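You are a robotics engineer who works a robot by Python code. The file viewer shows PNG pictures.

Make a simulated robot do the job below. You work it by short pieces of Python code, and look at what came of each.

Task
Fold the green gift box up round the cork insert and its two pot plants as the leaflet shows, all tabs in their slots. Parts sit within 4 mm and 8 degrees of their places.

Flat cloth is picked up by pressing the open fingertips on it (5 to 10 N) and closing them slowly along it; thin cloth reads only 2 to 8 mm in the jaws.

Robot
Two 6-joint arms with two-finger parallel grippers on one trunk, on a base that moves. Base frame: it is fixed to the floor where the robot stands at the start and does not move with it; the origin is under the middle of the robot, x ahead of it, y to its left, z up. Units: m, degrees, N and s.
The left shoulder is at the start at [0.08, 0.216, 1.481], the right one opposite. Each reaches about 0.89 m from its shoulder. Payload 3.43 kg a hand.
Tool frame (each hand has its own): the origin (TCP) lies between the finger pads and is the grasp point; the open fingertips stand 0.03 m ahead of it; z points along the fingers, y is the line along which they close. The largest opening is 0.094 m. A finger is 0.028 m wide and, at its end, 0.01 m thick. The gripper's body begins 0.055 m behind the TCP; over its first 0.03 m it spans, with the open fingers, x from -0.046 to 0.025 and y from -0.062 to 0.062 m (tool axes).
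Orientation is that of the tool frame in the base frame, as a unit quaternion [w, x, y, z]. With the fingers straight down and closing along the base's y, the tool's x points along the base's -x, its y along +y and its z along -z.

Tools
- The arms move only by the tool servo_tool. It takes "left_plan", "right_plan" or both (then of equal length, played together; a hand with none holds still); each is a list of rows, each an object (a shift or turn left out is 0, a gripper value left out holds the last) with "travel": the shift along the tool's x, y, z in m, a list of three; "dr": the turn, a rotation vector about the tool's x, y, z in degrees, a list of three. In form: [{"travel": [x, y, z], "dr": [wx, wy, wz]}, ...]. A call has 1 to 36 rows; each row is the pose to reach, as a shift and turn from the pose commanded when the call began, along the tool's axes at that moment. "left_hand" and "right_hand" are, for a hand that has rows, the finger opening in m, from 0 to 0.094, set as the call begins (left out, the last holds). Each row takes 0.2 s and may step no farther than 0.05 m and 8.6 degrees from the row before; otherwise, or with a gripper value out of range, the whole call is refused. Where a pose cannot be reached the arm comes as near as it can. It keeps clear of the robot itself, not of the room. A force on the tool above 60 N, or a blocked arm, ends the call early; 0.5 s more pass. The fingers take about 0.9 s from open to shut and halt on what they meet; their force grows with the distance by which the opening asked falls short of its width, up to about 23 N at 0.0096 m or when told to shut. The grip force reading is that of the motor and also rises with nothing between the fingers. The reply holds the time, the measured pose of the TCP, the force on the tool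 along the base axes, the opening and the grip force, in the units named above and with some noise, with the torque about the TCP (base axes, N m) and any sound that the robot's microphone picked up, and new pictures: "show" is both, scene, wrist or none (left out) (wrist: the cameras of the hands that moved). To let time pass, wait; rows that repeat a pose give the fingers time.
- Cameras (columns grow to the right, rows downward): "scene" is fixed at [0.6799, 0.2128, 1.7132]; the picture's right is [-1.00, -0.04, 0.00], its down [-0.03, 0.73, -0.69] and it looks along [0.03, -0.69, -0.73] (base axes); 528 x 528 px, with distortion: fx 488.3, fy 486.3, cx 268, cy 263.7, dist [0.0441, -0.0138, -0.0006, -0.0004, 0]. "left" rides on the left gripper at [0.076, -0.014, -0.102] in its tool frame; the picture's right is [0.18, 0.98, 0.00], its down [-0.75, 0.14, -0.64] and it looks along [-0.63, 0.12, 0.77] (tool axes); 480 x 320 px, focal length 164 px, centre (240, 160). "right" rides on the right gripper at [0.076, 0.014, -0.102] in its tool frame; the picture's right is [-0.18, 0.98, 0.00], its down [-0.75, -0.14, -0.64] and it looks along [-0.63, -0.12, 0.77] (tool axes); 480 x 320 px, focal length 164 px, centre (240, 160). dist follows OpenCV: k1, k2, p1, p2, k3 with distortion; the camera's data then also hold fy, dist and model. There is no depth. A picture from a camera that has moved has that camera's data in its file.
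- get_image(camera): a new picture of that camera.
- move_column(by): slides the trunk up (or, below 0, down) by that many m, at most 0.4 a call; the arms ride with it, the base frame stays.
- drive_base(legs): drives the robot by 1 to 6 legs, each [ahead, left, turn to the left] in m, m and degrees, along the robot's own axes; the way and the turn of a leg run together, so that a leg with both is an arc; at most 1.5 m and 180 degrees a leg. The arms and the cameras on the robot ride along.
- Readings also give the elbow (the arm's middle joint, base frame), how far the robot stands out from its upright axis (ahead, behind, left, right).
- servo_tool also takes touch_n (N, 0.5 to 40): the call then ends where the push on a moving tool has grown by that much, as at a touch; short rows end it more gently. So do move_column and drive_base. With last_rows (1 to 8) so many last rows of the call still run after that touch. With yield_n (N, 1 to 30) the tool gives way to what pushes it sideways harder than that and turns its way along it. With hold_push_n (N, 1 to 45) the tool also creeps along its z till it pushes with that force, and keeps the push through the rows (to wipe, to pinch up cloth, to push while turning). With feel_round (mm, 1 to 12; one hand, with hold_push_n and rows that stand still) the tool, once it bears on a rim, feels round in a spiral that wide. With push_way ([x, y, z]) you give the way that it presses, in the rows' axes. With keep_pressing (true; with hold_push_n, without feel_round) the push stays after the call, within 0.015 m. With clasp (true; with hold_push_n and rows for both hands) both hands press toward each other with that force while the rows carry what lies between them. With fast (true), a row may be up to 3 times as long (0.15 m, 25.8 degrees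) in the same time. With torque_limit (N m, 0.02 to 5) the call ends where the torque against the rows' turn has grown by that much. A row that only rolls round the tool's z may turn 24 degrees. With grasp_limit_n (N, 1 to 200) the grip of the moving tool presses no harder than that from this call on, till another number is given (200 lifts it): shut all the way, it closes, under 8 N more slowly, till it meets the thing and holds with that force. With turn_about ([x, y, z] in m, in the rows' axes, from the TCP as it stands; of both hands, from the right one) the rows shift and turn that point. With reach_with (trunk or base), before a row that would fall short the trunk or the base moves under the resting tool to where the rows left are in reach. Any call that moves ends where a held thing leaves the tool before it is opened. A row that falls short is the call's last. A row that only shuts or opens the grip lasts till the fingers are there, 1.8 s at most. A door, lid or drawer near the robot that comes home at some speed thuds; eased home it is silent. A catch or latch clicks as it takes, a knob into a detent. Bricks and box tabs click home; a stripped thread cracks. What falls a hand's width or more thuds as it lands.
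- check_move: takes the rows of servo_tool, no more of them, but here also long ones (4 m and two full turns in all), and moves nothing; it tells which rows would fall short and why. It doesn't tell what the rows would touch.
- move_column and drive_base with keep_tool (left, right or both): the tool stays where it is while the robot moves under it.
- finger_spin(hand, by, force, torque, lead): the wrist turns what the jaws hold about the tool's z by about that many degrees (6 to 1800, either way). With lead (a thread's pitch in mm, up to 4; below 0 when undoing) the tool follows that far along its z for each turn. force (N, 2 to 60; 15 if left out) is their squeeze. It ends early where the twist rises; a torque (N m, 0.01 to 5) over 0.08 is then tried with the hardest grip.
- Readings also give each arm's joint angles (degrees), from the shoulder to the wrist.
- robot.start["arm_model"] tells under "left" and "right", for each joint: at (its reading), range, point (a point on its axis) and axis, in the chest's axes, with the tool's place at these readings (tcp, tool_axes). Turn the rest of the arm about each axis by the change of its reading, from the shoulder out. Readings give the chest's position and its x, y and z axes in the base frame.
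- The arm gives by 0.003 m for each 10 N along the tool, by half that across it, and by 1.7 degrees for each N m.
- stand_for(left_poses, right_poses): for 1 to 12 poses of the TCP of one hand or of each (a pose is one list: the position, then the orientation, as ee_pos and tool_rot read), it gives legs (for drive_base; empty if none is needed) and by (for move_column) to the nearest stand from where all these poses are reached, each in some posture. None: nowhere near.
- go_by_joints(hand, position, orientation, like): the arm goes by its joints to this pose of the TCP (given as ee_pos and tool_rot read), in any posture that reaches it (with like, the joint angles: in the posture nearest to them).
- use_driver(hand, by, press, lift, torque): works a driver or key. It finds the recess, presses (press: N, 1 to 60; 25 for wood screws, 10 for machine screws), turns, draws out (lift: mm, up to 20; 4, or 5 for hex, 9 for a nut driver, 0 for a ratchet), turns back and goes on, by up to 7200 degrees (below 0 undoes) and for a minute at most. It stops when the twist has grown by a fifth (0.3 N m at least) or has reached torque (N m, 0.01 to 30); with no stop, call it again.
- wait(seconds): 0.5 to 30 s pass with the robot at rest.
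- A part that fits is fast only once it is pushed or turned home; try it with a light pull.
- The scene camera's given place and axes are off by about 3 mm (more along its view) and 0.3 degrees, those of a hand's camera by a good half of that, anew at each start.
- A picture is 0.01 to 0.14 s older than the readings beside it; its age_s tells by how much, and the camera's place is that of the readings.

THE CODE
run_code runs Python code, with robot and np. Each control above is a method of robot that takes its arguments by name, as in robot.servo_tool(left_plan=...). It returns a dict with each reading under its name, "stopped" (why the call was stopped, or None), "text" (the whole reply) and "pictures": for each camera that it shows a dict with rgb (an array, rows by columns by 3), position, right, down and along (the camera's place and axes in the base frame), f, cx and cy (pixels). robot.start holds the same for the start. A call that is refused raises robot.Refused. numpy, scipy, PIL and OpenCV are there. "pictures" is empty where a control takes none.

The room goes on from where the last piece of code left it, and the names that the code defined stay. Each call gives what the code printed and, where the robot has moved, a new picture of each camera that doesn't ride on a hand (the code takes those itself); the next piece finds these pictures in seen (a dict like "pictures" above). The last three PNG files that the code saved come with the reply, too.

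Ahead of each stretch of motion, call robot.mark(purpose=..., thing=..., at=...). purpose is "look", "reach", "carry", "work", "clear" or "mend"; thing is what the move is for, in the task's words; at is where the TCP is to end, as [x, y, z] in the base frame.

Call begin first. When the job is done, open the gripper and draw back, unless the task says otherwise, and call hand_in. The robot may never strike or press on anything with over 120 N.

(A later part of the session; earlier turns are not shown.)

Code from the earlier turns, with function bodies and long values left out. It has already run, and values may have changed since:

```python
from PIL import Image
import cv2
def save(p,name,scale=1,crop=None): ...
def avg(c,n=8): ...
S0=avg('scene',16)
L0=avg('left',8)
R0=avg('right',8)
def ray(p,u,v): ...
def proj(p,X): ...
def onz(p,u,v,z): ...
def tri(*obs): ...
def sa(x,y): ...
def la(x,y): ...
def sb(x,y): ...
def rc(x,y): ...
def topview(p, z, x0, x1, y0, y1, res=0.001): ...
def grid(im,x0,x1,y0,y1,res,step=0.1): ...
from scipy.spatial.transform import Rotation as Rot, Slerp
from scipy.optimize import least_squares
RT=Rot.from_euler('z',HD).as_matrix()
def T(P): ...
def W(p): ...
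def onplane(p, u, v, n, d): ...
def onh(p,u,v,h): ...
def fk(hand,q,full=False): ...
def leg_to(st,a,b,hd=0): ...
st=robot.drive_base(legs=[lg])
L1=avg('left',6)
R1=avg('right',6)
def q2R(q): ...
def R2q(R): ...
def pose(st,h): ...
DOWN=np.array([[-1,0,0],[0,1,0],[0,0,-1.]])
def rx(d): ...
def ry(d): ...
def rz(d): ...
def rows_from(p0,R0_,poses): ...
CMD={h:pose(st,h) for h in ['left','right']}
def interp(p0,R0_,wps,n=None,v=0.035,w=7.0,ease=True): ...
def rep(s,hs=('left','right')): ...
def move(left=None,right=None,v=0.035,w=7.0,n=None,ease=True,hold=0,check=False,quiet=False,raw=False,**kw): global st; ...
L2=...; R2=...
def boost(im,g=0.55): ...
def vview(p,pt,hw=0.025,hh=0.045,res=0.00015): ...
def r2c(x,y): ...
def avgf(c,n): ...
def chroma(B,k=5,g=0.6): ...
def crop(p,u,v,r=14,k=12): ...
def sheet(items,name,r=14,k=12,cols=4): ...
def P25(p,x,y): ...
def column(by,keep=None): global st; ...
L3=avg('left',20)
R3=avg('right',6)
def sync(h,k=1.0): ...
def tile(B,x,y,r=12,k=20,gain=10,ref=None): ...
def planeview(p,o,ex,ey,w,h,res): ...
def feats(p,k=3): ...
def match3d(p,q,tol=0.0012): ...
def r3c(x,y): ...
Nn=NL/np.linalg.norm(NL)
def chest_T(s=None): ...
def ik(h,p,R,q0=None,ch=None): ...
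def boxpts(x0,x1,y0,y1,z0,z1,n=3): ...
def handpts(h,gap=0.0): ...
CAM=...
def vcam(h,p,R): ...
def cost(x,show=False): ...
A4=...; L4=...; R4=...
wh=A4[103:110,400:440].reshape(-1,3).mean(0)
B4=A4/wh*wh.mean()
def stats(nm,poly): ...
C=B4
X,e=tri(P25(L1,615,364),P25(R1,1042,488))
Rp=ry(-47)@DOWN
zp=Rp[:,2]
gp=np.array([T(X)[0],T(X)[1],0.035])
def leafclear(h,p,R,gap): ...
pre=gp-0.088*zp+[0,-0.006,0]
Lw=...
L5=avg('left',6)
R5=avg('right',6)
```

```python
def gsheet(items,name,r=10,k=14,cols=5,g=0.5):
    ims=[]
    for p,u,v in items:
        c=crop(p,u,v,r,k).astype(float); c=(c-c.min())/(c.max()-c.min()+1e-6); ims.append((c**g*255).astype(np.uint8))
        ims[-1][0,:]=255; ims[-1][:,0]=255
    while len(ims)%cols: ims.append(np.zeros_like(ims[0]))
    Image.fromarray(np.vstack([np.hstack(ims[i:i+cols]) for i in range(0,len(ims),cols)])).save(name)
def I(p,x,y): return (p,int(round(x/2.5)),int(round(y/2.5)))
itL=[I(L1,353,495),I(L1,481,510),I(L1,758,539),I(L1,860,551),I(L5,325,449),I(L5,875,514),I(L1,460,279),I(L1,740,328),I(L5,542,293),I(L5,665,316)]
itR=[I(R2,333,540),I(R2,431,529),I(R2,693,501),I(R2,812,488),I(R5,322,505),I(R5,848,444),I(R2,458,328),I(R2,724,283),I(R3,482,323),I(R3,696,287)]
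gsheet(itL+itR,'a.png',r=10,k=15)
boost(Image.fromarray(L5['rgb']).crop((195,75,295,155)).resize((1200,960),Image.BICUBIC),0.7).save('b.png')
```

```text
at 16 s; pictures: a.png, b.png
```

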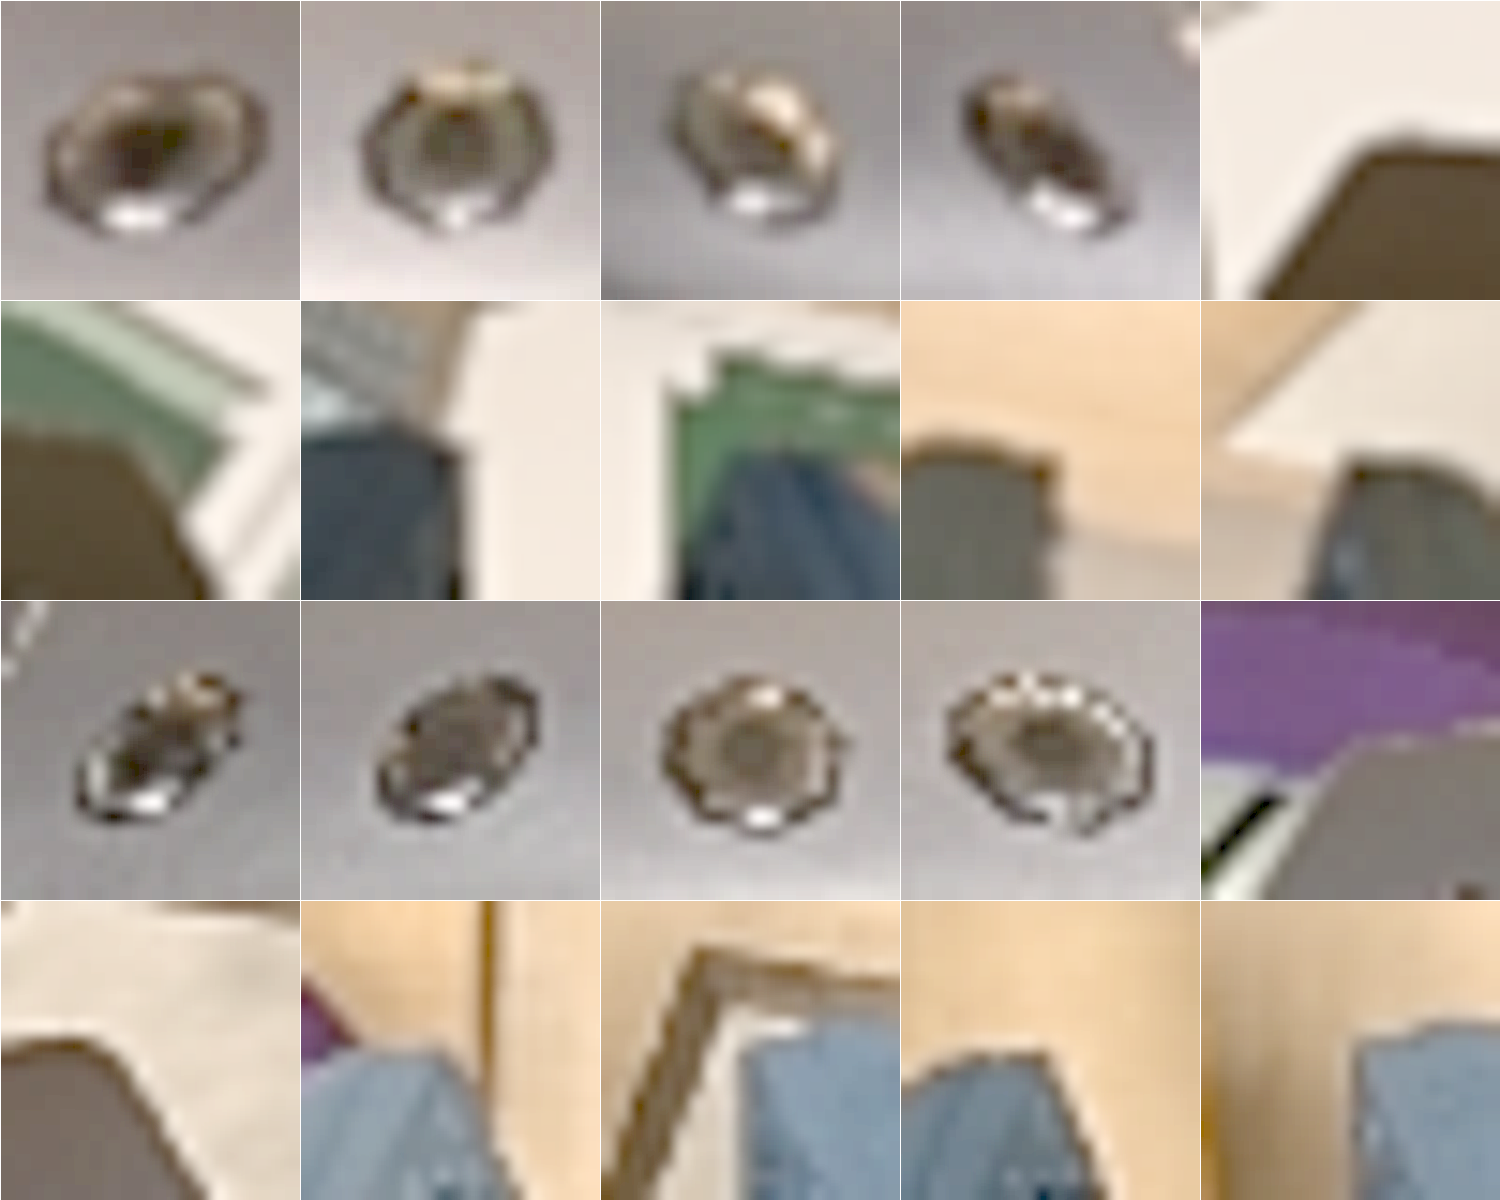

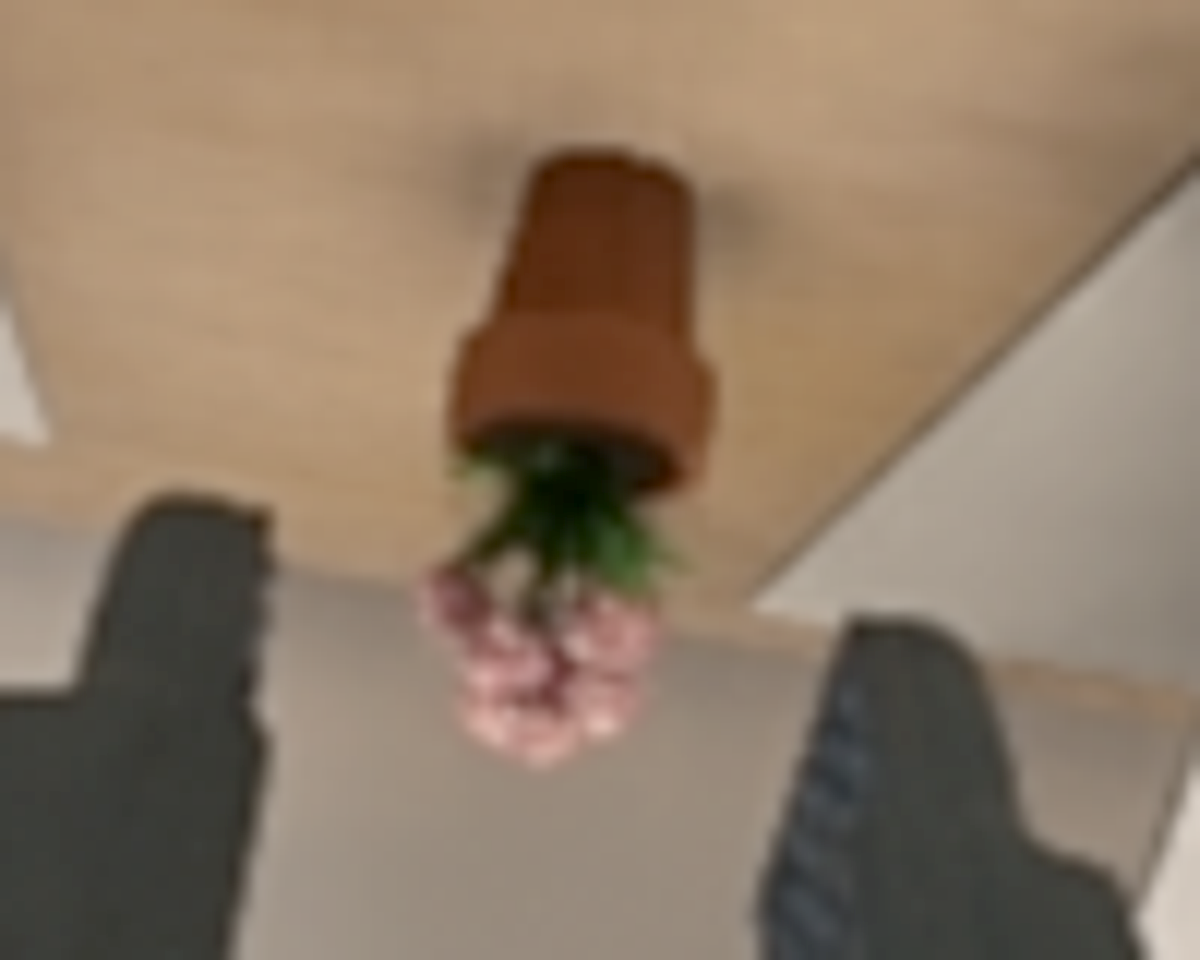

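```python
def sub(it,xy,r=10,k=15,cols=5):
    out=[]
    for i,((p,u,v),(x,y)) in enumerate(zip(it,xy)):
        out.append((p,u-r+(x-(i%cols)*2*r*k)/k-.5,v-r+(y-(i//cols)*2*r*k)/k-.5))
    return out
GF=sub(itL+itR,[(155,152),(457,150),(757,147),(1048,155),(1362,143),(128,438),(465,456),(735,455),(1060,460),(1348,457),
 (160,750),(458,751),(752,755),(1050,752),(1350,745),(110,1037),(447,1052),(742,1050),(1046,1055),(1352,1046)])
it=[I(L1,597,254),I(R1,1008,402),I(L5,528,42),I(L1,737,281),I(L5,1013,166),
    I(L1,679,290),I(R1,1094,405),I(L5,800,165),I(L1,567,242),I(R1,984,404),
    I(R1,568,451),I(R2,756,26),I(R3,858,26),I(L1,26,132),I(R1,1165,384),
    I(R1,33,214),I(R2,251,419),I(R3,193,511),I(R2,932,316),I(R3,1052,403)]
gsheet(it,'a.png',r=10,k=15,g=0.8)
```

```text
at 16 s; pictures: a.png
```

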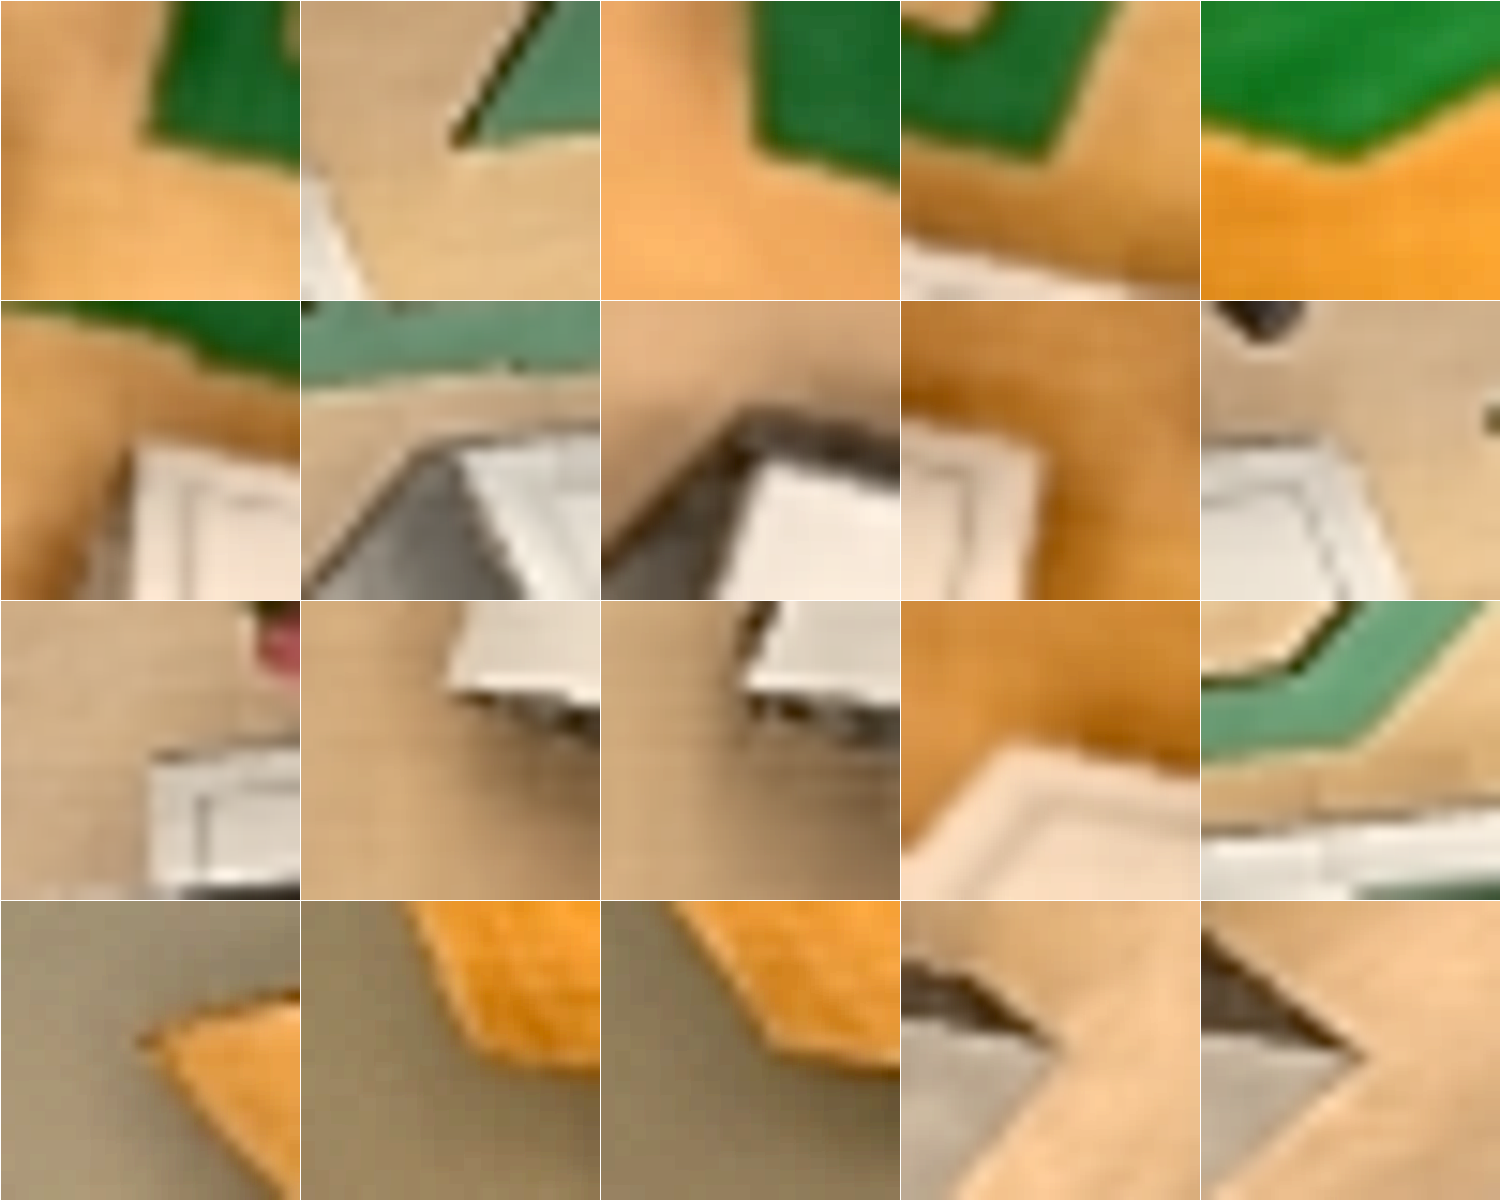

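```python
o=sub(it,[(140,142),(468,148),(757,150),(1048,163),(1348,162),(137,440),(458,456),(765,457),(1048,452),(1335,443),(150,765),(445,688),(745,688),(1010,740),(1358,742),(135,1043),(478,1055),(772,1050),(1066,1048),(1368,1055)])
def r4c(x,y): return (R4,170+x/7-.5,40+y/7-.5)
def l5c(x,y): return (L5,195+x/12-.5,75+y/12-.5)
PTS={'farR':[o[0],o[1],o[2],sa(340,158),la(277,703)],'farL':[o[3],o[4],o[14],sa(205,381),la(612,820)],'leafg':[o[5],o[6],o[7],sa(229,272),la(487,803)],'leafl':[o[8],o[9],sa(376,112),la(192,675)],
 'leafc':[o[10],o[11],o[12],o[13],sb(229,413)],'tc':[o[15],o[16],o[17],sb(846,236)],'plate':[o[18],o[19]],
 'c1':[r2c(573,111),r3c(621,107),r4c(711,111),sb(335,376)],'c2':[r2c(178,198),r3c(104,213),r4c(100,241),sb(426,374)],
 'c1b':[r2c(568,100),r3c(601,80),r4c(678,78)],'c2b':[r2c(186,186),r3c(135,178),r4c(152,197)],
 'h1':[r2c(412,367),r3c(404,412),r4c(458,455),sb(378,349)],'h2':[r2c(482,760),r3c(487,836),r4c(546,891),sb(372,290)],
 'fR':[sa(858,344),la(207,148)],'fL':[sa(773,564),la(625,347)],'hL':[sa(601,521),la(640,523),P25(L1,851,16)],'hR':[sa(712,279),la(208,338),P25(R1,1133,199)]}
for p,n_ in [(S0,'scene'),(L0,'left'),(L1,'left'),(L2,'left'),(L3,'left'),(L4,'left'),(L5,'left'),(R0,'right'),(R1,'right'),(R2,'right'),(R3,'right'),(R4,'right'),(R5,'right')]: p['cam']=n_
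def adj(p,d):
    M=np.c_[p['right'],p['down'],p['along']]; U,_,Vt=np.linalg.svd(M); M=U@Vt
    q=dict(p); q['position']=p['position']+M@d[:3]; M2=M@Rot.from_rotvec(d[3:]).as_matrix()
    q['right'],q['down'],q['along']=M2.T; return q
def toolcam(h,d=None):
    c,r_,d_,a_=CAM[h]; return adj(dict(position=c,right=r_,down=d_,along=a_,f=163.9,cx=240.,cy=160.),COR[h] if d is None else d)
def bundle(PTS,extra=None):
    pics=[]
    for v in PTS.values():
        for ob in v:
            if not any(ob[0] is q for q in pics): pics.append(ob[0])
    idx=lambda p:[i for i,q in enumerate(pics) if q is p][0]
    names=list(PTS); X0=np.array([tri(*PTS[k])[0] for k in names])
    g0=[0.025,-0.065,0.02,0.038,-0.055,0.05,0.012,0.03]
    x0=np.r_[np.zeros(18),g0,np.zeros(6*len(pics)),X0.ravel()]
    def un(x): return dict(left=x[:6],right=x[6:12],scene=x[12:18]),x[18:26],x[26:26+6*len(pics)].reshape(-1,6),x[26+6*len(pics):].reshape(-1,3)
    def f(x):
        C,g,D,X=un(x); r=[]
        for h in ('left','right'): r+=list(C[h]/np.array([.002]*3+[np.radians(.25)]*3))
        r+=list(C['scene']/np.array([.003,.003,.006]+[np.radians(.3)]*3))
        for i,p in enumerate(pics):
            s=0.01 if p['cam']=='scene' else (2 if (p is L0 or p is R0 or p is L1 or p is R1) else 1)
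            r+=list(D[i]/np.array([.0006*s]*3+[np.radians(.1*s)]*3))
        cams=[adj(p,C[p['cam']]+D[i]) for i,p in enumerate(pics)]
        for k,Xk in zip(names,X):
            for p,u,v in PTS[k]: r+=list((proj(cams[idx(p)],Xk)[0]-[u,v])/0.5)
        sx,sz,y1,y2,cz,cy,tx,tz=g
        for h,G,g2 in (('left',GF[:10],0.0402),('right',GF[10:],0.0748)):
            M=np.array([[sx,-y2,sz],[sx,-y1,sz],[sx,y1,sz],[sx,y2,sz],[sx-.0005,-cy,cz],[sx-.0005,cy,cz],[tx,-.0471,tz],[tx,.0471,tz],[tx,-g2/2,tz],[tx,g2/2,tz]])
            r+=list(((proj(toolcam(h,C[h]),M)-np.array([q[1:] for q in G]))/0.6).ravel())
        r+=[(tz-0.03)/0.001,(cz+0.055)/0.003,(sx-0.025)/0.003]
        if extra: r+=extra(dict(zip(names,T(X))))
        return np.array(r)
    s=least_squares(f,x0,x_scale=0.001,loss='soft_l1'); C,g,D,X=un(s.x)
    print('cost',s.cost,len(s.fun)-len(x0),'max',np.abs(s.fun).max())
    for h in C: print(h,C[h][:3]*1000,np.degrees(C[h][3:]))
    print(g)
    for k,Xk in zip(names,X): print(k,T(Xk))
    return C,dict(zip(names,T(X))),{id(p):adj(p,C[p['cam']]+D[i]) for i,p in enumerate(pics)}
COR,XP,ADJ=bundle(PTS)
for h in CAM: print(toolcam(h)['position'])
```

```text
cost 19.10322669462851 108 max 2.1054922583110884
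left [ 0.4428 -2.7448  1.7626] [ 0.0228  0.1147 -0.0318]
right [ 2.5647 -2.2046 -1.4593] [ 0.007   0.1983 -0.1335]
scene [-0.4847  0.7783 -8.1198] [-0.1156  0.552   0.2691]
[ 0.0243 -0.0634  0.0215  0.0391 -0.0549  0.0466  0.0144  0.0279]
farR [ 0.2119 -0.0595  0.0168]
farL [0.2137 0.0779 0.017 ]
leafg [0.2291 0.0236 0.019 ]
leafl [ 0.2066 -0.0882  0.0193]
leafc [ 0.2026 -0.5097  0.018 ]
tc [-0.1076 -0.835   0.0141]
plate [ 0.3788 -0.6212  0.0343]
c1 [ 0.149  -0.5499  0.0327]
c2 [ 0.0982 -0.5694  0.0344]
c1b [ 0.1491 -0.5499  0.0101]
c2b [ 0.0963 -0.5714  0.0062]
h1 [ 0.1328 -0.5833  0.0328]
h2 [ 0.1545 -0.6389  0.0338]
fR [-0.0512 -0.0468  0.0154]
fL [-0.0504  0.0728  0.0157]
hL [0.0241 0.0799 0.0148]
hR [ 0.0225 -0.0577  0.0152]
[ 0.077  -0.0137 -0.0989]
[ 0.0781  0.017  -0.1017]
at 16 s; pictures: none, as the robot has not moved
```

```python
HT=0.0138
def cal(p,c=None):
    if id(p) in ADJ: return ADJ[id(p)]
    return adj(p,COR[c or p['cam']])
def shot(c,n=5):
    p=avg(c,n); p['cam']=c; q=adj(p,COR[c]); q['raw']=p; return q
def C_(ob): return (cal(ob[0]),ob[1],ob[2])
print('base near edge',onh(*C_(l5c(612,152)),HT))
X,e=tri(C_(P25(L1,615,364)),C_(P25(R1,1042,488)),C_(l5c(548,670))); print(T(X),e)
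a0=T(X)[0]
for nm,xy,da in [('rimL',(452,400),0),('rimR',(709,445),0),('rim low near',(590,315),-.012),('rim top near',(575,428),-.012),('baseL',(530,180),0),('baseR',(695,205),0),('base near',(612,152),-.008),('top',(535,768),0),('neckL',(494,320),0),('neckR',(695,350),0)]:
    print(nm,onplane(*C_(l5c(*xy)),[1,0,0],a0+da))
def draw(p,lines,name,box=None,k=3,g=0.8):
    H_,W_=p['rgb'].shape[:2]; box=box or (0,0,W_,H_)
    im=np.array(boost(Image.fromarray(p['rgb']).crop(box).resize((int((box[2]-box[0])*k),int((box[3]-box[1])*k)),Image.BICUBIC),g))
    for L in lines:
        Q=W(np.array(L,float))
        if ((Q-p['position'])@p['along']).min()<0.005: continue
        uv=(proj(p,Q)+.5-box[:2])*k-.5
        cv2.polylines(im,[np.int32(np.round(uv*16))],False,(255,255,0),1,cv2.LINE_AA,4)
    if name: Image.fromarray(im).save(name)
    return im
def circ(c,r,R=np.eye(3)): return [np.array(c)+R@np.array([r*np.cos(t),r*np.sin(t),0]) for t in np.linspace(0,2*np.pi,30)]
```

```text
base near edge [ 0.2928 -0.0256  0.0138]
[ 0.2984 -0.0246  0.0613] [0.0002, 0.0004, 0.0005]
rimL [ 0.2984 -0.0369  0.0377]
rimR [ 0.2984 -0.0119  0.0375]
rim low near [ 0.2864 -0.0261  0.0323]
rim top near [ 0.2864 -0.026   0.0427]
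baseL [ 0.2984 -0.0325  0.0152]
baseR [ 0.2984 -0.0164  0.0144]
base near [ 0.2904 -0.0258  0.015 ]
top [ 0.2984 -0.0242  0.0712]
neckL [ 0.2984 -0.034   0.0293]
neckR [ 0.2984 -0.0145  0.0286]
at 16 s; pictures: none, as the robot has not moved
```

```python
def campose(h,p=None):
    p=p or robot.get_image(camera=h)['pictures'][h]
    M=np.c_[p['right'],p['down'],p['along']]; c,r_,d_,a_=CAM[h]; U,_,Vt=np.linalg.svd(RT.T@M@np.c_[r_,d_,a_].T); R=U@Vt
    return T(p['position'])-R@c,R
def sync(h):
    p,R=campose(h); print('sync',h,(p-CMD[h][0])*1000,np.degrees(Rot.from_matrix(CMD[h][1].T@R).as_rotvec())); CMD[h]=(p,R)
sync('left'); sync('right')
gP=np.array([0.2866,-0.0244,0.0625])
print(leafclear('left',gP,Rp,0.04))
robot.mark(purpose='reach',thing='pink pot plant',at=W(gP).tolist())
move([(gP-0.025*zp,Rp),(gP,Rp)],v=0.015)
L6=shot('left'); print(campose('left')[0]-gP)
pc=np.array([0.299,-0.0244,HT])
draw(L6,[circ(pc,0.008),circ(pc+[0,0,0.0185],0.0125),circ(pc+[0,0,0.029],0.0125)],'a.png',(190,70,300,180),9);
```

```text
sync left [-1.9437  1.9164  0.4287] [ 0.1552 -0.1055  0.103 ]
sync right [-0.4802 -1.2853 -0.7361] [-0.0715  0.3168  0.2268]
[0.0064 0.0026 0.0318]
left p [ 0.289  -0.0272  0.0613] err [ 2.3553 -2.8052 -1.2   ] rot err 0.5 F [ 0.5  0.1 -0.4] gap 0.0402 grip 0.1 q [-24.1, 22.4, 0.0, 58.9, -27.8, -40.2, 39.0]
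t 17.2 stopped None chest [-0.3794 -0.0486  0.6054] {"left joints allow a turn about the tool's z of": [210.0, -130.0]}
[ 0.0017 -0.0028 -0.0011]
at 17 s; pictures: scene, a.png
```

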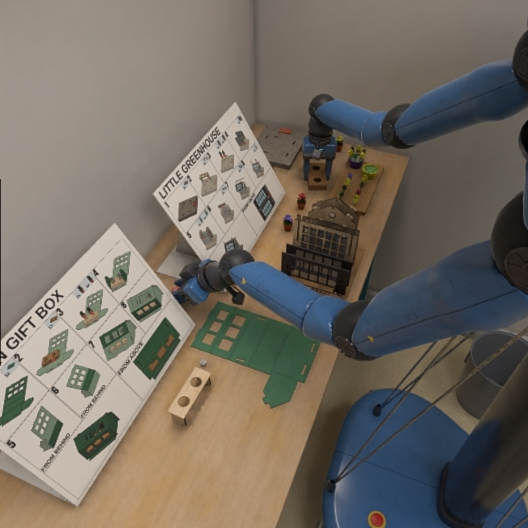

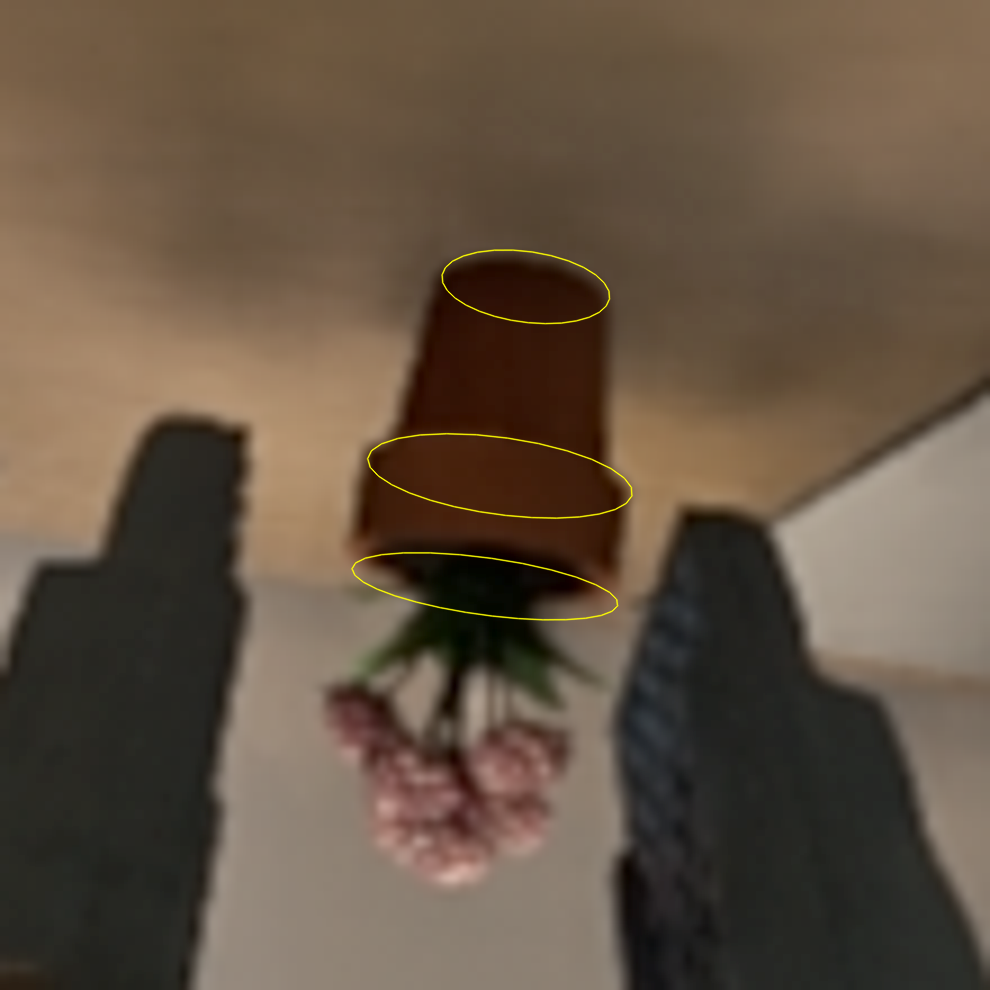

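```python
CMD['left']=(CMD['left'][0]+[0.0015,-0.0022,-0.0007],CMD['left'][1])
robot.mark(purpose='reach',thing='pink pot plant',at=W(gP).tolist())
move([(gP+[0.0003,-0.0003,-0.0006],Rp)],n=1,hold=3,left_hand=0.0,grasp_limit_n=7.5)
L7=shot('left'); pL7=campose('left'); print(pL7[0]-gP)
draw(L7,[circ(pc,0.008),circ(pc+[0,0,0.0185],0.0125),circ(pc+[0,0,0.028],0.0125)],'a.png',(190,70,300,180),9);
```

```text
left p [ 0.2889 -0.0247  0.0626] err [2.0083 0.0242 0.7   ] rot err 0.4 F [-0.9  0.1  1.8] gap 0.0267 grip 6.6 q [-23.9, 22.0, 0.0, 59.5, -27.4, -40.3, 38.5]
t 19.1 stopped None chest [-0.3798 -0.0487  0.6055] {'left_mean force': [0.09, 0.03, 0.57], 'right_mean force': [0.02, 0.03, 1.1], "left joints allow a turn about the tool's z of": [210.0, -130.0]}
[ 0.0016 -0.0004 -0.0006]
at 19 s; pictures: scene, a.png
```

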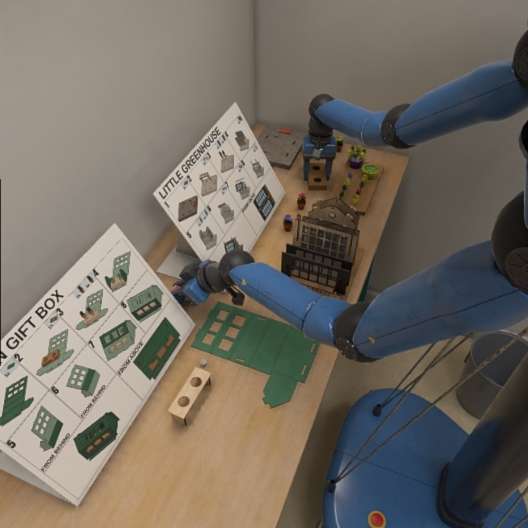

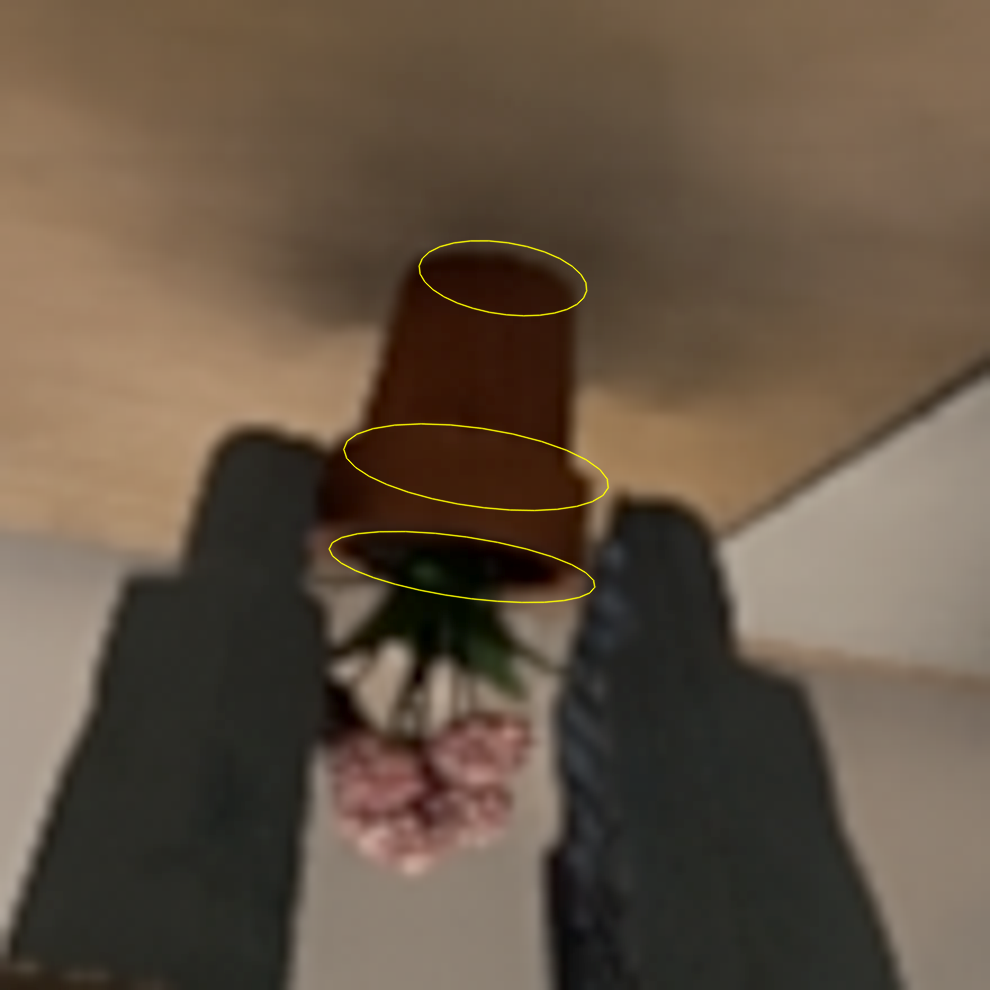

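```python
def trace(h,wps,n=None,**kw):
    q=st[h+'_joint angles']; n=n or interp(*CMD[h],wps,**kw)
    for p,R in interp(*CMD[h],wps,n,**kw):
        q,e,pts=ik(h,p,R,q); print(np.round(p,3),np.round(q),'e%.1f'%e,'elb',np.round(pts[3],3),'wr',np.round(pts[5],3))
p=CMD['left'][0]
Lw=[(p+[0,0,0.012],Rp),(p+[-0.08,0,0.085],Rp),([0.10,0.10,0.15],rz(-15)@Rp),([-0.02,0.195,0.09],rz(-55)@Rp)]
c0=CMD['right'][0]
Rw=[(c0+[0,0,0.07],CMD['right'][1]),([0.11,-0.50,0.24],ry(-15)@rz(-75)@DOWN),([0.09,-0.33,0.26],ry(-25)@rz(-85)@DOWN),([0.04,-0.10,0.21],ry(-15)@rz(-90)@DOWN),([-0.008,0.011,0.12],rz(-90)@DOWN),([-0.008,0.011,0.095],rz(-90)@DOWN)]
n=max(interp(*CMD['right'],Rw,v=0.04),interp(*CMD['left'],Lw,v=0.04)); print(n)
trace('left',Lw,n,v=0.04); trace('right',Rw,n,v=0.04)
move(Lw,Rw,v=0.04,check=True);
```

```text
22
[ 0.287 -0.025  0.074] [-24.  21.   0.  63. -26. -43.  36.] e0.0 elb [-0.149  0.101  0.281] wr [ 0.137 -0.025  0.214]
[ 0.269 -0.025  0.091] [-25.  17.   0.  72. -24. -48.  34.] e0.0 elb [-0.17   0.107  0.271] wr [ 0.119 -0.025  0.23 ]
[ 0.251 -0.025  0.107] [-26.  14.   0.  79. -24. -52.  33.] e0.0 elb [-0.187  0.113  0.264] wr [ 0.101 -0.025  0.247]
[ 0.233 -0.025  0.123] [-27.  12.   0.  86. -23. -56.  32.] e0.0 elb [-0.203  0.118  0.258] wr [ 0.083 -0.025  0.263]
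[ 0.215 -0.025  0.14 ] [-28.   9.   0.  92. -23. -60.  32.] e0.0 elb [-0.217  0.124  0.254] wr [ 0.065 -0.025  0.28 ]
[ 0.198 -0.014  0.147] [-27.   6.   0.  98. -21. -61.  29.] e0.0 elb [-0.235  0.134  0.249] wr [ 0.048 -0.011  0.287]
[0.182 0.005 0.148] [-25.   2.   0. 102. -18. -61.  24.] e0.0 elb [-0.256  0.146  0.245] wr [0.032 0.014 0.287]
[0.166 0.023 0.148] [-22.  -2.   0. 107. -14. -60.  18.] e0.0 elb [-0.276  0.157  0.242] wr [0.017 0.038 0.288]
[0.15  0.042 0.149] [-19.  -5.   0. 110.  -9. -59.  13.] e0.0 elb [-0.297  0.166  0.241] wr [0.002 0.062 0.288]
[0.134 0.06  0.149] [-16.  -9.   0. 114.  -5. -58.   6.] e0.0 elb [-0.318  0.172  0.242] wr [-0.013  0.087  0.289]
[0.118 0.079 0.149] [-12. -12.   0. 117.   1. -58.  -1.] e0.0 elb [-0.338  0.175  0.243] wr [-0.028  0.111  0.289]
[0.102 0.097 0.15 ] [ -7. -15.   0. 119.   7. -58.  -9.] e0.0 elb [-0.357  0.174  0.246] wr [-0.043  0.135  0.29 ]
[0.089 0.109 0.145] [ -3. -17.   0. 120.  14. -58. -19.] e0.0 elb [-0.37   0.17   0.248] wr [-0.053  0.157  0.284]
[0.076 0.119 0.138] [  2. -18.   0. 120.  21. -59. -29.] e0.0 elb [-0.38   0.164  0.25 ] wr [-0.062  0.177  0.278]
[0.063 0.129 0.132] [  7. -20.   0. 120.  28. -62. -39.] e0.0 elb [-0.386  0.156  0.252] wr [-0.07   0.198  0.272]
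[0.051 0.139 0.125] [ 13. -20.   0. 119.  34. -66. -49.] e0.0 elb [-0.389  0.147  0.253] wr [-0.077  0.217  0.265]
[0.038 0.149 0.119] [ 18. -21.   0. 118.  39. -70. -58.] e0.0 elb [-0.388  0.139  0.253] wr [-0.084  0.237  0.259]
[0.025 0.159 0.112] [ 23. -20.   0. 117.  42. -75. -66.] e0.0 elb [-0.385  0.132  0.253] wr [-0.09   0.256  0.252]
[0.012 0.17  0.106] [ 27. -20.   0. 115.  45. -81. -73.] e0.0 elb [-0.379  0.126  0.252] wr [-0.095  0.274  0.246]
[-0.001  0.18   0.1  ] [ 32. -19.   0. 114.  46. -86. -80.] e0.0 elb [-0.371  0.123  0.251] wr [-0.1    0.292  0.239]
[-0.014  0.19   0.093] [ 36. -18.   0. 112.  47. -92. -86.] e0.0 elb [-0.363  0.122  0.25 ] wr [-0.104  0.309  0.233]
[-0.02   0.195  0.09 ] [ 38. -17.   0. 111.  47. -94. -90.] e0.0 elb [-0.358  0.122  0.249] wr [-0.106  0.318  0.23 ]
[ 0.141 -0.617  0.065] [ 39.  38.   0.  45.   0. -83.  30.] e0.0 elb [-0.102 -0.423  0.345] wr [ 0.141 -0.618  0.27 ]
[ 0.141 -0.617  0.105] [ 39.  37.   0.  55.   0. -92.  30.] e0.0 elb [-0.108 -0.418  0.337] wr [ 0.141 -0.618  0.31 ]
[ 0.136 -0.597  0.136] [ 38.  32.   0.  69.   2. -99.  32.] e0.0 elb [-0.124 -0.402  0.318] wr [ 0.127 -0.598  0.341]
[ 0.129 -0.57   0.165] [  37.   27.    0.   82.    4. -105.   35.] e0.0 elb [-0.142 -0.383  0.3  ] wr [ 0.107 -0.572  0.369]
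[ 0.122 -0.544  0.193] [  36.   23.    0.   93.    6. -109.   39.] e0.0 elb [-0.156 -0.368  0.288] wr [ 0.088 -0.545  0.395]
[ 0.115 -0.517  0.222] [  35.   20.    0.  103.    8. -112.   43.] e0.0 elb [-0.167 -0.355  0.279] wr [ 0.069 -0.518  0.422]
[ 0.108 -0.486  0.242] [  32.   17.    0.  111.    9. -115.   48.] e0.0 elb [-0.178 -0.341  0.271] wr [ 0.052 -0.486  0.439]
[ 0.104 -0.447  0.246] [  28.   14.    0.  117.   10. -114.   55.] e0.0 elb [-0.193 -0.322  0.262] wr [ 0.04  -0.448  0.441]
[ 0.099 -0.408  0.251] [  24.   10.    0.  123.    9. -114.   62.] e0.0 elb [-0.209 -0.304  0.255] wr [ 0.028 -0.409  0.443]
[ 0.095 -0.369  0.255] [  19.    7.    0.  128.    8. -112.   69.] e0.0 elb [-0.225 -0.289  0.25 ] wr [ 0.015 -0.369  0.444]
[ 0.09 -0.33  0.26] [  12.    4.    0.  132.    5. -111.   76.] e0.0 elb [-0.241 -0.277  0.246] wr [ 0.003 -0.33   0.446]
[ 0.082 -0.292  0.252] [   5.    2.    0.  133.    2. -111.   82.] e0.0 elb [-0.252 -0.268  0.245] wr [ 0.    -0.292  0.44 ]
[ 0.073 -0.254  0.243] [  -2.    1.    0.  133.   -1. -111.   88.] e0.0 elb [-0.259 -0.263  0.244] wr [-0.002 -0.254  0.434]
[ 0.065 -0.216  0.235] [  -9.    0.    0.  132.   -4. -112.   95.] e0.0 elb [-0.263 -0.258  0.243] wr [-0.005 -0.216  0.428]
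[ 0.057 -0.178  0.227] [ -16.    0.    0.  130.   -6. -113.  102.] e0.0 elb [-0.262 -0.253  0.243] wr [-0.008 -0.178  0.421]
[ 0.049 -0.14   0.219] [ -23.    1.    0.  128.   -7. -113.  109.] e0.0 elb [-0.259 -0.247  0.244] wr [-0.01  -0.14   0.415]
[ 0.041 -0.102  0.211] [ -29.    3.    0.  125.   -8. -114.  115.] e0.0 elb [-0.253 -0.238  0.245] wr [-0.013 -0.102  0.408]
[ 0.028 -0.073  0.188] [ -34.    4.    0.  120.   -7. -114.  120.] e0.0 elb [-0.25  -0.231  0.246] wr [-0.012 -0.073  0.389]
[ 0.016 -0.044  0.164] [ -37.    5.    0.  114.   -5. -113.  125.] e0.0 elb [-0.246 -0.223  0.248] wr [-0.011 -0.044  0.368]
[ 0.003 -0.014  0.141] [ -41.    6.    0.  108.   -2. -111.  130.] e0.0 elb [-0.241 -0.213  0.25 ] wr [-0.009 -0.014  0.345]
[-0.008  0.011  0.115] [ -43.    8.    0.  101.    0. -109.  133.] e0.0 elb [-0.235 -0.203  0.252] wr [-0.008  0.011  0.32 ]
[-0.008  0.011  0.095] [ -43.    8.    0.   98.    0. -105.  133.] e0.0 elb [-0.238 -0.206  0.251] wr [-0.008  0.011  0.3  ]
22 left hand would fall short: row 19, 20, 21, 22 (row 19: the arm would meet the robot's body; short by 0.003 m and 1.0 degrees; the last pose is in reach with the trunk moved by 0.1 m; with reach_with the robot looks for a place from which the rows are in reach)
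at 19 s; pictures: scene
```

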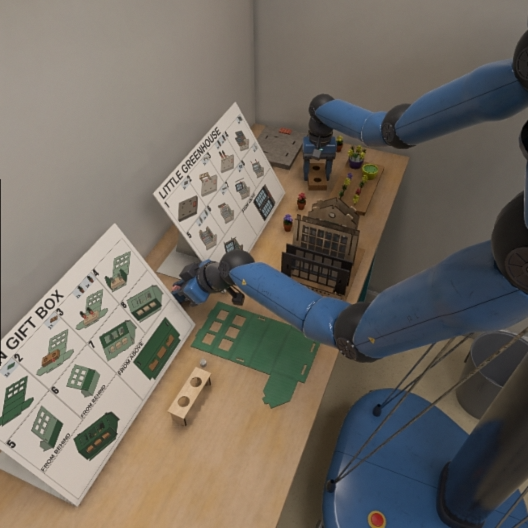

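```python
Lw=[(p+[0,0,0.012],Rp),(p+[-0.08,0,0.085],Rp),([0.12,0.11,0.15],rz(-20)@Rp),([0.04,0.20,0.095],rz(-60)@Rp)]
c=move(Lw,Rw,v=0.04,check=True)
if 'every row is in reach' in c['text']:
    robot.mark(purpose='carry',thing='cork insert',at=W(Rw[-1][0]).tolist())
    move(Lw,Rw,v=0.04,grasp_limit_n=12)
    L8=shot('left'); R8=shot('right'); pL8=campose('left'); pR8=campose('right')
    save(L8,'l.png',2.5); save(R8,'r.png',2.5)
```

```text
22 every row is in reach
left p [0.039  0.2022 0.0929] err [-0.9666  2.2292 -2.1   ] rot err 0.3 F [ 0.   0.5 -0.5] gap 0.0264 grip 10.7 q [31.5, -7.1, 0.0, 102.1, 47.0, -94.6, -87.2]
right p [-0.0057  0.0148  0.091 ] err [ 2.3488  3.7602 -4.    ] rot err 0.3 F [ 0.1  0.3 -0.3] gap 0.055 grip 10.7 q [-43.6, 8.0, 0.0, 96.3, -0.2, -104.6, 133.9]
t 24.5 stopped None chest [-0.3795 -0.0488  0.6054] {"left joints allow a turn about the tool's z of": [80.0, -260.0], "right joints allow a turn about the tool's z of": [30.0, -300.0]}
at 25 s; pictures: scene, l.png, r.png
```

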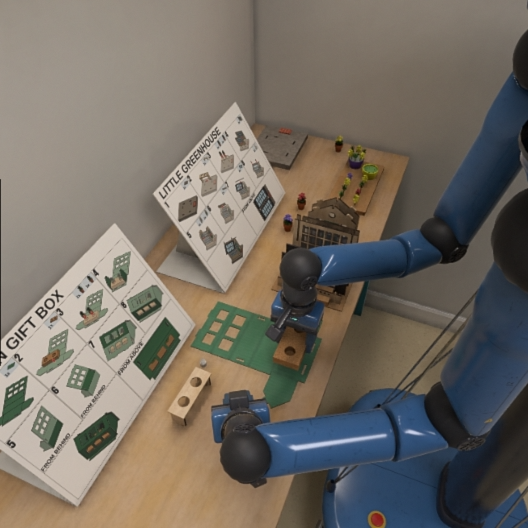

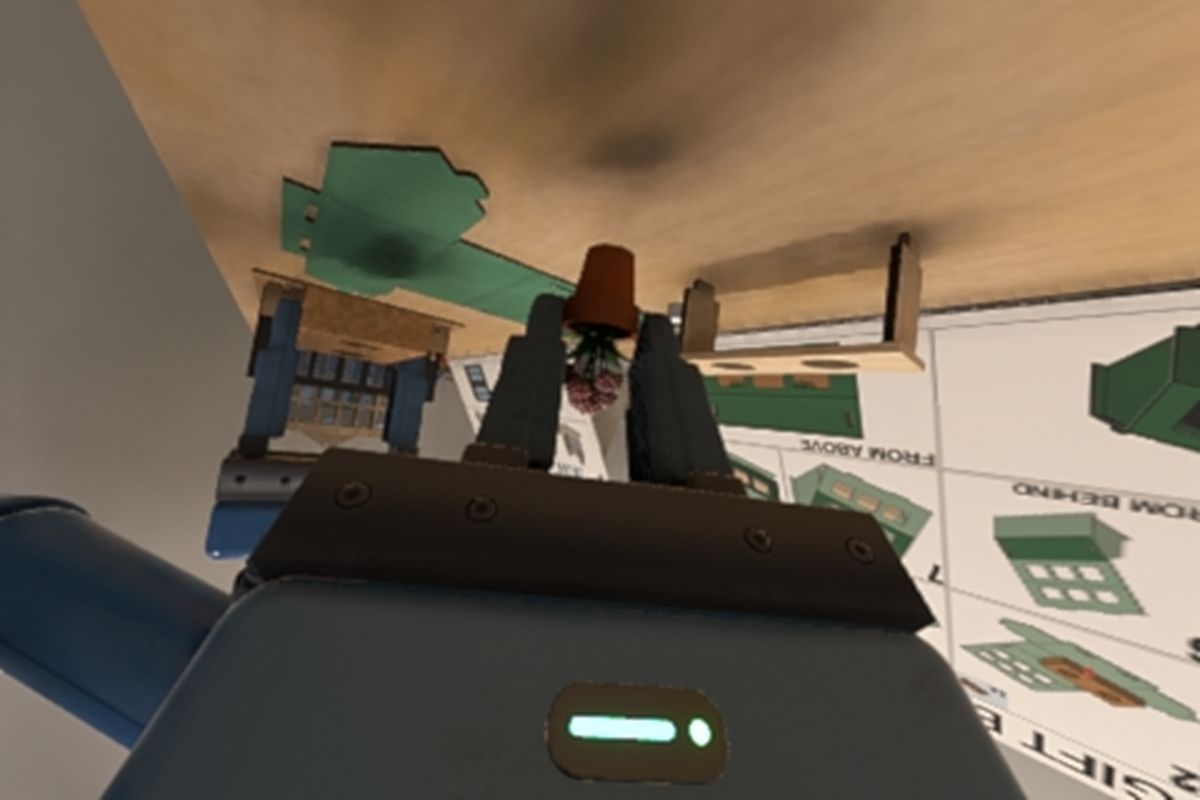

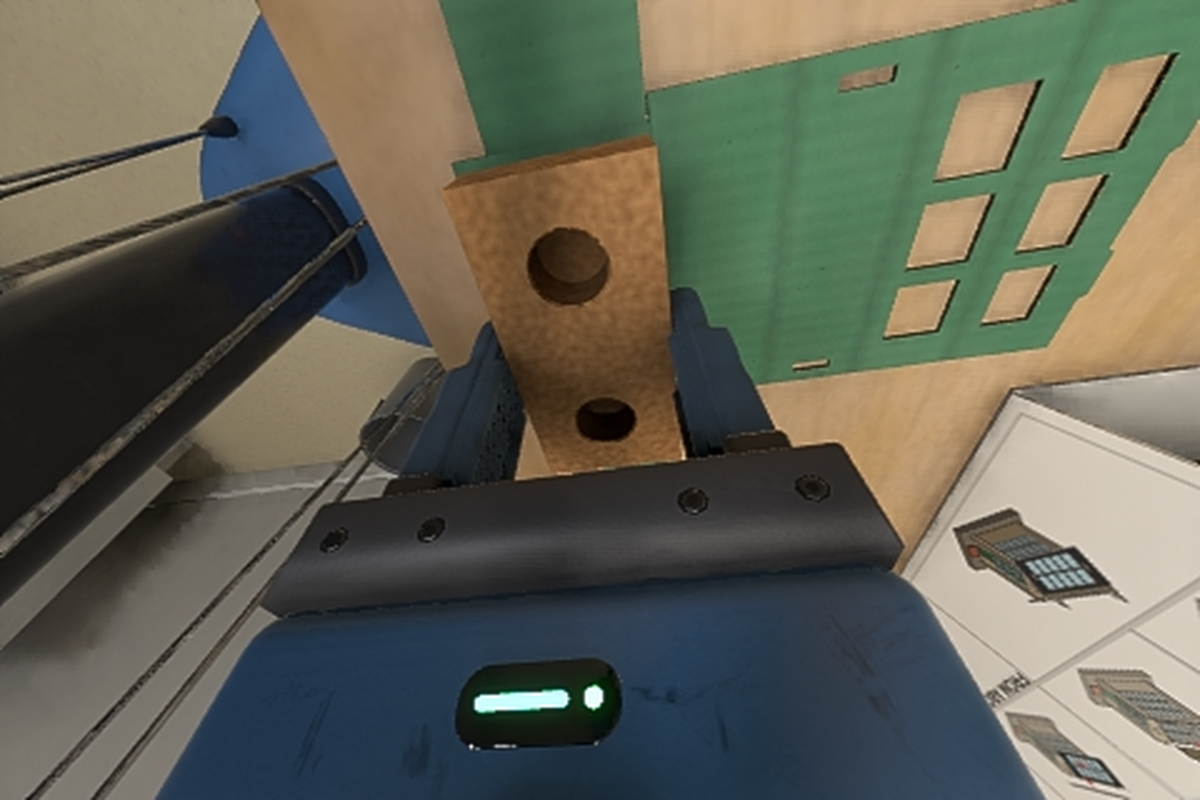

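```python
def inhand(lines,p0,R0_,p1,R1_): return [[p1+R1_@R0_.T@(np.array(x)-p0) for x in L] for L in lines]
potl=[circ(pc,0.008),circ(pc+[0,0,0.0185],0.0125),circ(pc+[0,0,0.028],0.0125)]
a=draw(L8,inhand(potl,*pL7,*pL8),None,(200,80,280,180),8,0.55)
b=draw(R8,[],None,(170,45,290,195),800/150)
Image.fromarray(np.hstack([a,b])).save('a.png')
def tv(p,h,a0=-0.07,a1=0.24,b0=-0.15,b1=0.17,res=0.00025,g=True):
    im=planeview(p,[a1,b1,h],[0,-1,0],[-1,0,0],b1-b0,a1-a0,res)
    if g:
        for a in np.arange(np.ceil(a0/0.02)*0.02,a1,0.02):
            r=int(round((a1-a)/res)); cv2.putText(im,'%d'%round(a*1000),(2,r+4),0,0.4,(255,255,0),1)
            for b in np.arange(np.ceil(b0/0.02)*0.02,b1,0.02):
                c=int(round((b1-b)/res)); cv2.drawMarker(im,(c,r),(255,255,0),cv2.MARKER_CROSS,5,1); cv2.putText(im,'%d'%round(b*1000),(c-10,12),0,0.4,(255,255,0),1)
    return im
Image.fromarray(tv(R8,0.016)).save('b.png')
S0c=adj(S0,COR['scene'])
Image.fromarray(np.vstack([tv(L8,0.016,a1=0.07),tv(S0c,0.016,a1=0.07)])).save('c.png')
```

```text
at 25 s; pictures: a.png, b.png, c.png
```

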